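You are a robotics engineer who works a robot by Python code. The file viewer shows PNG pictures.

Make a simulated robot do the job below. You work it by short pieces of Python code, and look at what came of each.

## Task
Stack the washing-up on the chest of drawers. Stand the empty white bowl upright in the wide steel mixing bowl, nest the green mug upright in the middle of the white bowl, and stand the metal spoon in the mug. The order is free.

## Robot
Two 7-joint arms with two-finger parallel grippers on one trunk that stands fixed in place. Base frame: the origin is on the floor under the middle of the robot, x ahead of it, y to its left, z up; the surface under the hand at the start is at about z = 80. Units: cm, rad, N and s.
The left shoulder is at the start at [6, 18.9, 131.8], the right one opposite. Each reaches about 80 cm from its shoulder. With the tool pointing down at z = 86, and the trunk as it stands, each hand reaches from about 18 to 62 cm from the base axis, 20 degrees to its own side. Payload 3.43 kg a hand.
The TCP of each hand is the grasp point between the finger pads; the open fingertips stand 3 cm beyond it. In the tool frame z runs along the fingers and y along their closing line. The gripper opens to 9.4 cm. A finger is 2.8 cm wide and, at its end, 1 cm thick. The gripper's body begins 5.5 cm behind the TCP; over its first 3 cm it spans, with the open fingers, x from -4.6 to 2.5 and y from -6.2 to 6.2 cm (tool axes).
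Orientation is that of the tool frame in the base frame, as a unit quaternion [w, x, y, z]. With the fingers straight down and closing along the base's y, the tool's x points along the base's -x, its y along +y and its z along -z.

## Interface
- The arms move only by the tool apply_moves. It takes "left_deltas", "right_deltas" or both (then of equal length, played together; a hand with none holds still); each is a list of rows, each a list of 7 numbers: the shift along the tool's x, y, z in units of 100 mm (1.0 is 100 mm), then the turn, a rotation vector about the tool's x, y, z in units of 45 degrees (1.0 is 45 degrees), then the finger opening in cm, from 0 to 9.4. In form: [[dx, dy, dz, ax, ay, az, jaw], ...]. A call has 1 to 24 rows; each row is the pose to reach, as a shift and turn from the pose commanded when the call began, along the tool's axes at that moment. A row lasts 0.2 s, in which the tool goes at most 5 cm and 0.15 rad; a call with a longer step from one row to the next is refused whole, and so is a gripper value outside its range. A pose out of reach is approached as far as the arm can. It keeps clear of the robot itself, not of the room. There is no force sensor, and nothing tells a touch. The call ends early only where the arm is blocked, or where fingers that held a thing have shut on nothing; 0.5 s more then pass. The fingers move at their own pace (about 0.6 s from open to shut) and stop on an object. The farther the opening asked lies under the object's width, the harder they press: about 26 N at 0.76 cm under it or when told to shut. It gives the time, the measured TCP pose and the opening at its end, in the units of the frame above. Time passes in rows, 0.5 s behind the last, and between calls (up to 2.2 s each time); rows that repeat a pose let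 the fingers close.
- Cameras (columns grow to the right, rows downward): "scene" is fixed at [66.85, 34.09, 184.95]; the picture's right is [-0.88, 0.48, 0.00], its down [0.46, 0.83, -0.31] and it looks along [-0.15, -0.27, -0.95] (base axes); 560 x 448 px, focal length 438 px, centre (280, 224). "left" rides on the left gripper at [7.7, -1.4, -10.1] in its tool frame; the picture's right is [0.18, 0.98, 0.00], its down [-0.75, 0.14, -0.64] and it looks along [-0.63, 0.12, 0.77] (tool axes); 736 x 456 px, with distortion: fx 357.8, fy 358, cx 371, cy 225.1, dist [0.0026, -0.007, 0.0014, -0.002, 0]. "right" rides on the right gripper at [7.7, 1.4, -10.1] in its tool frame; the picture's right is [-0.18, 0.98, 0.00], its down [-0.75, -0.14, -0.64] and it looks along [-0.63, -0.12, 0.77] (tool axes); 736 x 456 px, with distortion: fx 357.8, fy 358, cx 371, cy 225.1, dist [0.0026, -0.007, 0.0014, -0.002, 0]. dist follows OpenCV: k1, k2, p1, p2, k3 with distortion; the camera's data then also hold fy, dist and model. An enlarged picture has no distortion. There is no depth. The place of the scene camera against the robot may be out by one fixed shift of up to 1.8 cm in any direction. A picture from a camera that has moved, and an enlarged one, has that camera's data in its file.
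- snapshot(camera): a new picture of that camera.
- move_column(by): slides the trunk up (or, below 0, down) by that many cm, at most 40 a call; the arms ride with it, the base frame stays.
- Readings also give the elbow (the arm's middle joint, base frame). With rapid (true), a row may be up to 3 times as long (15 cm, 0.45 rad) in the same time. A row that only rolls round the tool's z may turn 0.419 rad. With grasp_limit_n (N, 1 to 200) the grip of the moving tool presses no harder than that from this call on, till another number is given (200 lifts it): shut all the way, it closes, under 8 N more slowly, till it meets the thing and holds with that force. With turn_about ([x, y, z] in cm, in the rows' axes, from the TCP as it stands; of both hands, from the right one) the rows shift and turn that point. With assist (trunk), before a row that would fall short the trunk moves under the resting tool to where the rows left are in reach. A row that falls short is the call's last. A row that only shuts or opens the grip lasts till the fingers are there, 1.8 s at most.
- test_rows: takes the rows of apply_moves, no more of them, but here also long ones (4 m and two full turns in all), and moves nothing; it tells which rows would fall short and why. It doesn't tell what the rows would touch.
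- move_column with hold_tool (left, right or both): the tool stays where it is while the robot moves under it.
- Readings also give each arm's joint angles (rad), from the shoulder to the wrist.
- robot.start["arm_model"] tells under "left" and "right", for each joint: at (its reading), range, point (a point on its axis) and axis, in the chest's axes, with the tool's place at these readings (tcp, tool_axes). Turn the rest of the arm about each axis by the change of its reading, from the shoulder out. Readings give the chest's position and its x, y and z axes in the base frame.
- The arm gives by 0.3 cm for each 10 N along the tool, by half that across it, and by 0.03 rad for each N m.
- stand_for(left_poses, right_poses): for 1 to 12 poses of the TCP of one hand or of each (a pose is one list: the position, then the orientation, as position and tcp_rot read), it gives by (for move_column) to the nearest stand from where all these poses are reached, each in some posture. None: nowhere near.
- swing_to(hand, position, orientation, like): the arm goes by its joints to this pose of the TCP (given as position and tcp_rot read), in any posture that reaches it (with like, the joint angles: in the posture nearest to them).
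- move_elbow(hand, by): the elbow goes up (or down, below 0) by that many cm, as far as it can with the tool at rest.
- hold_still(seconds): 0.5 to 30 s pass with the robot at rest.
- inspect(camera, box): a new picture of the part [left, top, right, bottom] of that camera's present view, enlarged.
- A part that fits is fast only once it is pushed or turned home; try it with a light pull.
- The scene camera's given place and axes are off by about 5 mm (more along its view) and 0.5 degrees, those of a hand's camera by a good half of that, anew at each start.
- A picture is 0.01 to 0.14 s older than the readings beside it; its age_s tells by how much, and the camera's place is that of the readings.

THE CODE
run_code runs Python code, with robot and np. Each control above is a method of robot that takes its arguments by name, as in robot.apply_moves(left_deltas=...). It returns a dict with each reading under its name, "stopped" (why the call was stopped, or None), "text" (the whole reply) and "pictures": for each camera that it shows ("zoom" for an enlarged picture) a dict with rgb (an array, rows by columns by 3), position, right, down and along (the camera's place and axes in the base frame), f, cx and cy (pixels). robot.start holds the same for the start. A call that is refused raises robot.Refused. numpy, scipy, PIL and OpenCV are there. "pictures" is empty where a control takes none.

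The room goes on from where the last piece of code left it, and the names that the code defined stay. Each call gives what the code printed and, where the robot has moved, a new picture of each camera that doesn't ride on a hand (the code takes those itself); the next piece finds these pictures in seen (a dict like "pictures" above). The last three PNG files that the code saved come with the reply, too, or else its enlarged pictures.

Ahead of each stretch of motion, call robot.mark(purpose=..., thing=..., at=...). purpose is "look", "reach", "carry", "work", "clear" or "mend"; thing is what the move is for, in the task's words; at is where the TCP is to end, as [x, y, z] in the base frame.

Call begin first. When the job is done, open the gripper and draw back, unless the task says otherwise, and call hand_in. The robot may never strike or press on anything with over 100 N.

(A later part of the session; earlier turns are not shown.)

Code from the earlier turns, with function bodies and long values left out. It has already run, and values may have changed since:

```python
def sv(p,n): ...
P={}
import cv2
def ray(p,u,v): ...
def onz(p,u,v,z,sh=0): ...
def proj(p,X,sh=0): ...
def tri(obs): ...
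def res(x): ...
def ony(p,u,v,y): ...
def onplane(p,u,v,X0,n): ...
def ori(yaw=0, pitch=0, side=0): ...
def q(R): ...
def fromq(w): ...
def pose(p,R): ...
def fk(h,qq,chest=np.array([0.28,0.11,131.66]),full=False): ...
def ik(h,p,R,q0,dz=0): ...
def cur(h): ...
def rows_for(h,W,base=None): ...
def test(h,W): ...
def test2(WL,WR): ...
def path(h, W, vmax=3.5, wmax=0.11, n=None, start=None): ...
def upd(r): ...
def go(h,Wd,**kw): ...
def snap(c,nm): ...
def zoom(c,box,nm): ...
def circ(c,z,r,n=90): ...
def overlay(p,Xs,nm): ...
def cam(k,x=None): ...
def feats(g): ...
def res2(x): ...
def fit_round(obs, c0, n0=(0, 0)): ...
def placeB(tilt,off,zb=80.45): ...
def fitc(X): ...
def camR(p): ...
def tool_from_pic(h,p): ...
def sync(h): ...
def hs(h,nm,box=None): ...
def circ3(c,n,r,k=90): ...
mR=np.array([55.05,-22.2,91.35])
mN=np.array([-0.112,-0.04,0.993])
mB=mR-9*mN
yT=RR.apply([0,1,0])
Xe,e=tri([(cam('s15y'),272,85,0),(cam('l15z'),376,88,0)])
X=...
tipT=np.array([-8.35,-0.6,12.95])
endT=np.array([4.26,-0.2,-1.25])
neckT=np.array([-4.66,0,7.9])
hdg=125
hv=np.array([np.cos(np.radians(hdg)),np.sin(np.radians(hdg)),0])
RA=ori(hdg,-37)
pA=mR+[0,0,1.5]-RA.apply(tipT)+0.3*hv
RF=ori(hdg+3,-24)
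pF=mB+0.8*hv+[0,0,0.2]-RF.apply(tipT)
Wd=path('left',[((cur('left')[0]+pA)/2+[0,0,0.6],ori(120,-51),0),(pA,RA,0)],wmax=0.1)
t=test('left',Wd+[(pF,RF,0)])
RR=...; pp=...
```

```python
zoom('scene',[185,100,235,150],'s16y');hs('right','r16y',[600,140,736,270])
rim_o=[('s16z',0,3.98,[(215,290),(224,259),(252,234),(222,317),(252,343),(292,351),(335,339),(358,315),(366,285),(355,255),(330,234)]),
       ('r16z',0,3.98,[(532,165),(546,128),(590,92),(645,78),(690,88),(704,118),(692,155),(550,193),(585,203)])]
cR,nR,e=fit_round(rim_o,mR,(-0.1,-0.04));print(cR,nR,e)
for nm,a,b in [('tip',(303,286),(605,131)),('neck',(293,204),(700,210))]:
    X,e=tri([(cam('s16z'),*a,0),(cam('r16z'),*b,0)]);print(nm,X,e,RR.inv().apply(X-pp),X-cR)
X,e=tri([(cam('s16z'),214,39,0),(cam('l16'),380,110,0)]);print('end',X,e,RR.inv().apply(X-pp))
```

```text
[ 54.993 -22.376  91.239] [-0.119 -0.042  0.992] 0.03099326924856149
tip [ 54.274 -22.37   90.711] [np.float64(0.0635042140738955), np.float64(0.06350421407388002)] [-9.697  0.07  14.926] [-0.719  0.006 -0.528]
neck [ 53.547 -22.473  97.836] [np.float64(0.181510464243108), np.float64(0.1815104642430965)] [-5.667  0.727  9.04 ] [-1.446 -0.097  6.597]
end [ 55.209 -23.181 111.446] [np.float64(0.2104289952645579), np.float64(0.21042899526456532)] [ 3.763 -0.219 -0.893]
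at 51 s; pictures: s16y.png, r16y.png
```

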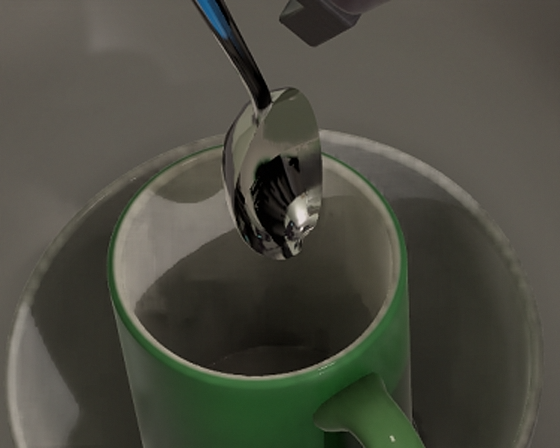

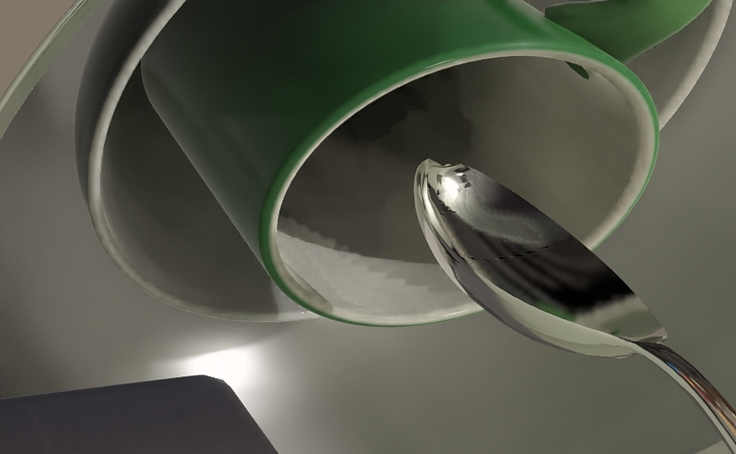

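```python
rim_o=[('s16y',0,3.98,[(108,262),(122,207),(165,165),(220,146),(125,318),(175,366),(260,385),(335,369),(388,327),(408,262),(390,203),(345,163)]),
       ('r16y',0,3.98,[(260,235),(278,172),(345,105),(430,61),(520,44),(600,56),(648,92),(660,135),(640,200),(600,247),(285,293),(330,320),(390,326),(460,316)])]
cR,nR,e=fit_round(rim_o,mR,(-0.1,-0.04));print(cR,nR,e)
XX={}
for nm,a,b in [('tip',(291,254),(427,159)),('neck',(264,103),(645,348))]:
    X,e=tri([(cam('s16y'),*a,0),(cam('r16y'),*b,0)]);XX[nm]=X;print(nm,X,e,RR.inv().apply(X-pp),X-cR)
print(np.linalg.norm(XX['tip']-XX['neck']))
for z in[109.5,110,110.5,111]:X=onz(cam('s16z'),214,39,z);print(z,RR.inv().apply(X-pp),np.linalg.norm(X-XX['tip']))
```

```text
[ 54.991 -22.469  91.169] [-0.104 -0.072  0.992] 0.03914879182734121
tip [ 54.009 -22.41   90.721] [np.float64(0.010134514566271355), np.float64(0.010134514566266718)] [-9.786  0.311 14.846] [-0.983  0.059 -0.448]
neck [ 53.623 -22.465  97.682] [np.float64(0.04208414881719815), np.float64(0.04208414881721479)] [-5.73   0.66   9.186] [-1.368  0.004  6.513]
6.971360294646419
109.5 [3.25  0.968 1.159] 18.91243316722946
110 [3.34  0.682 0.6  ] 19.37396865439026
110.5 [3.43  0.395 0.041] 19.845046793410223
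111 [ 3.52   0.109 -0.518] 20.32500407721868
at 51 s; pictures: none, as the robot has not moved
```

```python
pp,RR=sync('left');tipT=np.array([-9.7,0.25,14.8])
bot=np.array([56.0,-21.97,82.25])
RF=ori(130,-24);pF=bot+[-0.5,0.0,0.25]-RF.apply(tipT);wr=pF-20.5*RF.apply([0,0,1]);print(pF,np.linalg.norm(wr-[5.9,18.7,120.1]))
Wd=path('left',[(pF,RF,0)],vmax=1.5,wmax=0.06)
for a,b,_ in Wd:print(a,a+b.apply(tipT))
t=test('left',Wd);print(t)
if t.startswith('every'):
    r=go('left',Wd);pp,RR=sync('left');print(pp,pp+RR.apply(tipT))
    hs('left','l17');zoom('scene',[160,75,250,175],'s17z');hs('right','r17y',[580,90,736,290])
```

```text
[ 57.518 -23.986  99.966] 58.816911442618505
[ 53.798 -21.42  108.06 ] [ 54.155 -22.383  90.393]
[ 54.17  -21.677 107.251] [ 54.3   -22.333  89.566]
[ 54.728 -22.062 106.037] [ 54.513 -22.26   88.342]
[ 55.286 -22.447 104.822] [ 54.719 -22.191  87.136]
[ 55.844 -22.831 103.608] [ 54.921 -22.127  85.949]
[ 56.402 -23.216 102.394] [ 55.118 -22.069  84.781]
[ 56.96  -23.601 101.18 ] [ 55.311 -22.016  83.631]
[ 57.332 -23.858 100.371] [ 55.437 -21.985  82.875]
[ 57.518 -23.986  99.966] [ 55.5  -21.97  82.5 ]
every row is in reach
9 rows; stopped: None t 53.2 pos [ 57.32 -24.    99.78] err [-0.198 -0.014 -0.186] rot err deg [-0.065  0.07  -0.217] gap 1.06 q [-0.67, 1.44, -0.22, 0.688, 0.117, 0.824, 2.873] chest [0.13, -0.13, 120.07]
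[ 57.425 -24.158 100.004] [ 55.395 -22.201  82.532]
at 53 s; pictures: scene, l17.png, s17z.png, r17y.png
```

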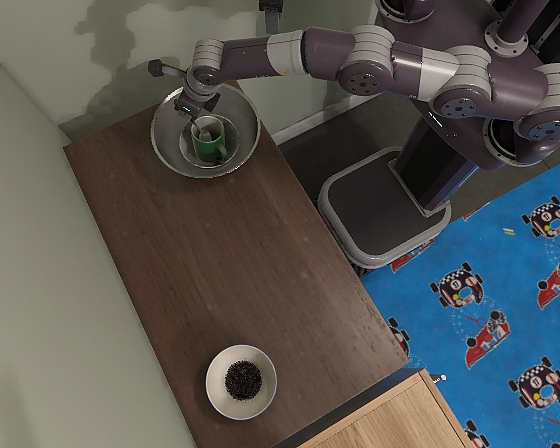

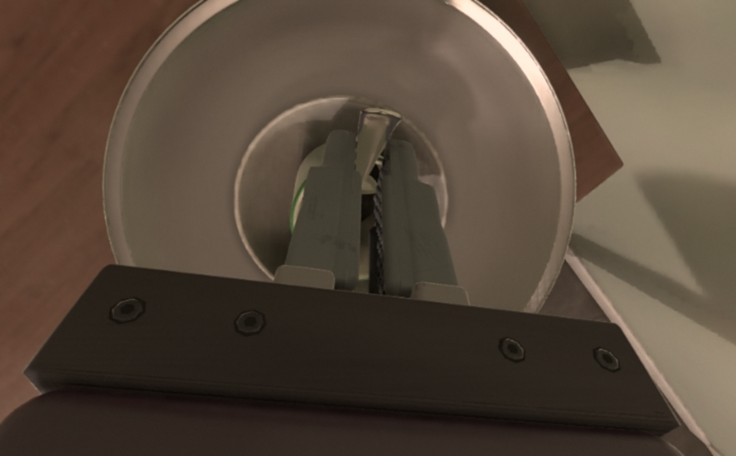

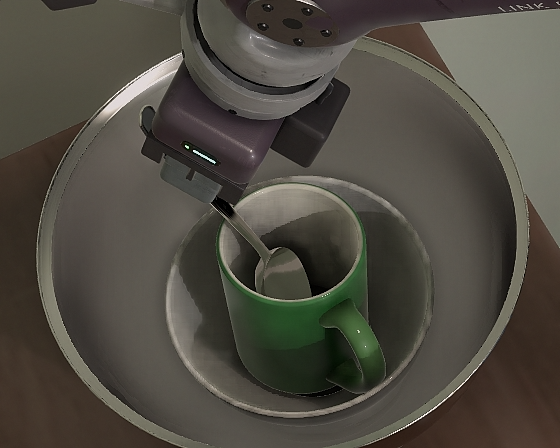

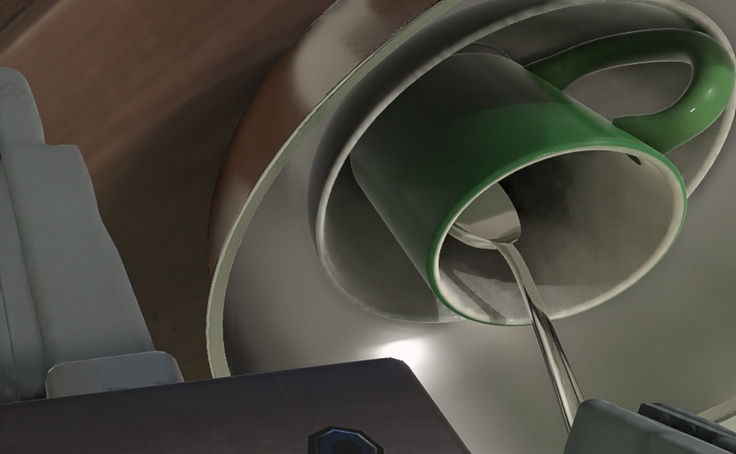

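```python
X,e=tri([(cam('s17z'),266,255,0),(cam('r17y'),503,243,0)]);print(X,e,X-cR,RR.inv().apply(X-pp))
overlay(cam('s17z'),[circ3(cR,nR,3.98)],'s17o')
zt=RR.apply([0,0,1]);p1=pp+[0.15,-0.2,-0.4]
endp=np.array([44,-2,110.]);endR=ori(120,-22)
Wc=[(p1,RR,1.5),(p1,RR,2.6),(p1,RR,4.5)]+path('left',[(p1-6*zt+[-1,1.2,0],RR,5.5),(np.array([49,-12,109.]),ori(126,-23),7),(endp,endR,8)],start=(p1,RR,4.5),vmax=3.2)
print(test('left',[(p1,RR,0)]+Wc))
```

```text
[ 56.2   -23.463  89.187] [np.float64(0.08311685638725581), np.float64(0.083116856387251)] [ 1.208 -0.994 -1.982] [-5.624  0.46   9.335]
every row is in reach
at 53 s; pictures: scene, s17o.png
```

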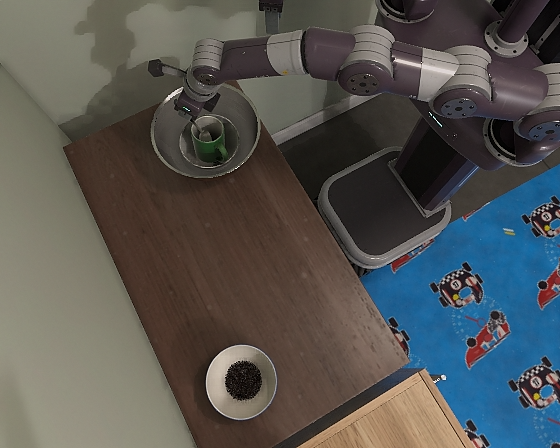

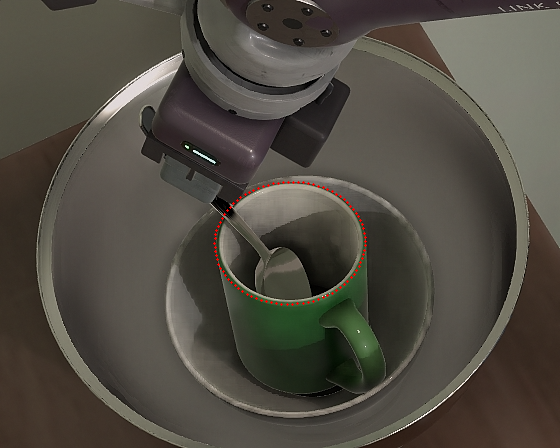

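```python
pp,RR=sync('left');p1=pp+[0.15,-0.2,-0.55]
print(test('left',[(p1,RR,0)]))
r=go('left',[(pp+0.6*(p1-pp),RR,0),(p1,RR,0)]);p1,RR=sync('left');print(p1)
endp=np.array([43,2,110.]);endR=ori(116,-17)
robot.mark(purpose='clear',thing='metal spoon',at=[float(a) for a in endp])
Wc=[(p1,RR,1.7),(p1,RR,3.0),(p1,RR,4.5)]+path('left',[(p1-5.5*zt+[-1,1.2,0],RR,5.5),(np.array([48.5,-11,109.]),ori(125,-22),7),(endp,endR,8)],start=(p1,RR,4.5),vmax=3.2)
t=test('left',Wc);print(t)
if t.startswith('every'):
    r=go('left',Wc);sync('left')
    zoom('scene',[160,85,250,175],'s18z');hs('right','r18y',[560,70,736,330]);hs('left','l18')
```

```text
every row is in reach
2 rows; stopped: None t 54.1 pos [ 57.58 -24.2   99.27] err [ 0.005  0.158 -0.184] rot err deg [ 0.175 -0.035 -0.073] gap 1.06 q [-0.668, 1.487, -0.227, 0.62, 0.115, 0.853, 2.875] chest [0.13, -0.12, 120.07]
[ 57.755 -24.28   99.179]
every row is in reach
16 rows; stopped: None t 58.2 pos [ 42.77   2.06 110.12] err [-0.23  0.06  0.12] rot err deg [ 0.229  0.022 -0.22 ] gap 7.96 q [-0.325, 0.37, 0.056, 1.997, 0.405, 0.546, 2.018] chest [0.06, -0.1, 120.11]
at 58 s; pictures: scene, s18z.png, r18y.png, l18.png
```

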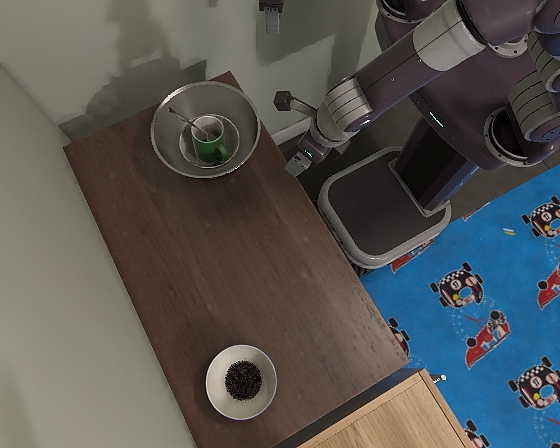

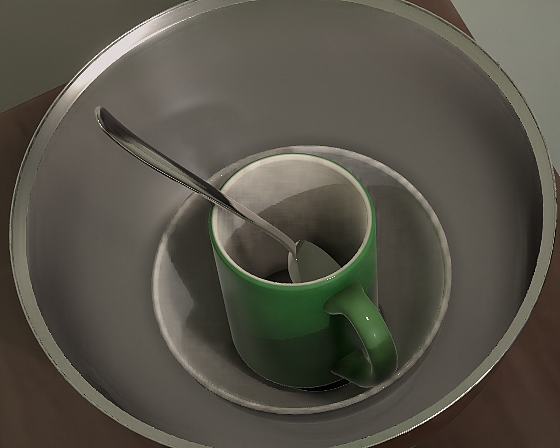

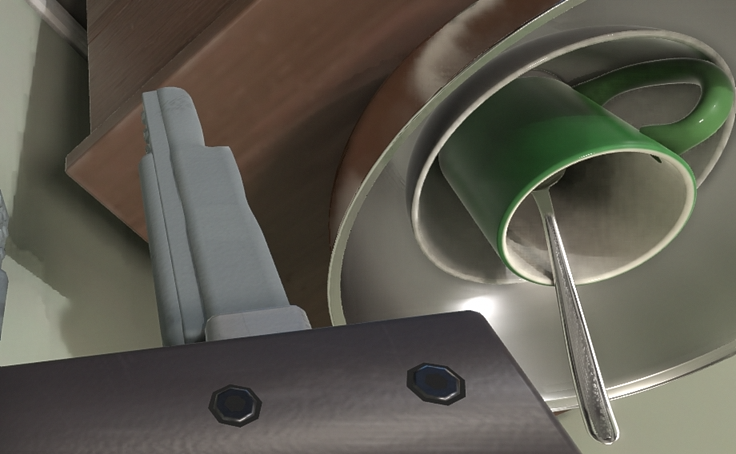

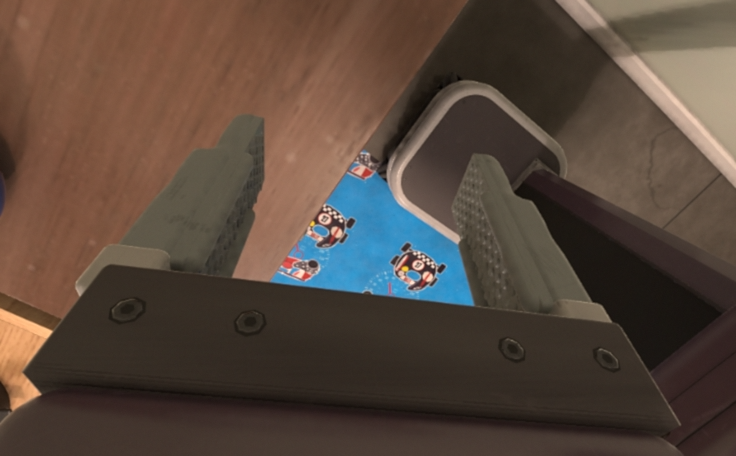

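```python
Xe,e=tri([(cam('s18z'),98,108,0),(cam('r18y'),607,443,0)]);Xn,e2=tri([(cam('s18z'),296,251,0),(cam('r18y'),541,192,0)]);d=Xe-Xn
print(Xe,Xn,e,e2,np.linalg.norm(d),np.degrees(np.arccos(d[2]/np.linalg.norm(d))))
ro=[('s18z',0,3.98,[(210,219),(220,186),(250,160),(293,150),(338,160),(367,187),(377,218),(367,254),(338,280),(294,290),(250,280),(220,253)]),
    ('r18y',0,3.98,[(497,240),(511,203),(552,166),(600,148),(640,143),(680,155),(697,190),(686,225),(645,263),(600,282),(555,287),(512,271)])]
c,n,e=fit_round(ro,mR,(-.1,-.04));print('mug',c,n,np.degrees(np.arccos(n[2])),e,c-9.5*n)
wo=[('s18z',0,7.5,[(151,285),(170,212),(225,163),(305,145),(390,169),(435,217),(452,277),(427,352),(370,399),(297,415),(218,394),(170,346)])]
print('white',fitc(np.array([onz(cam('s18z'),u,v,87.25) for u,v in wo[0][3]])))
a=P['s18z']['rgb'].astype(float);r=robot.hold_still(seconds=1.5)
b=zoom('scene',[160,85,250,175],'s19z')['rgb'].astype(float);D=cv2.GaussianBlur(np.abs(a-b).mean(2),(0,0),1.5);print(D.mean(),D.max())
```

```text
[ 60.966 -27.772  98.002] [ 55.195 -22.914  87.727] [np.float64(0.003144720568012986), np.float64(0.0031447205680033125)] [np.float64(0.13948351094260092), np.float64(0.13948351094259975)] 12.74635975573934 36.28351862778826
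mug [ 54.948 -22.45   91.266] [-0.117 -0.045  0.992] 7.187315825400716 0.04359611389931241 [ 56.059 -22.027  81.84 ]
white (array([ 55.495, -21.642]), np.float64(7.498214779804566))
0.8157483148593041 5.940276961469356
at 60 s; pictures: scene, s19z.png
```

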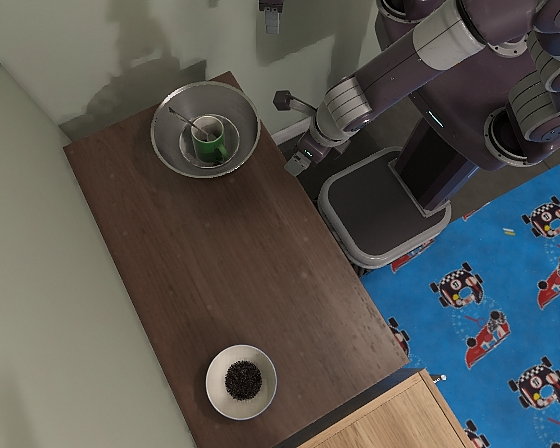

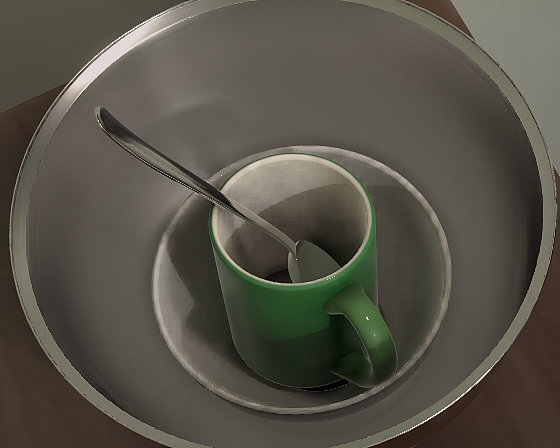

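Request:
hand_in()

```text
Handed in.
```

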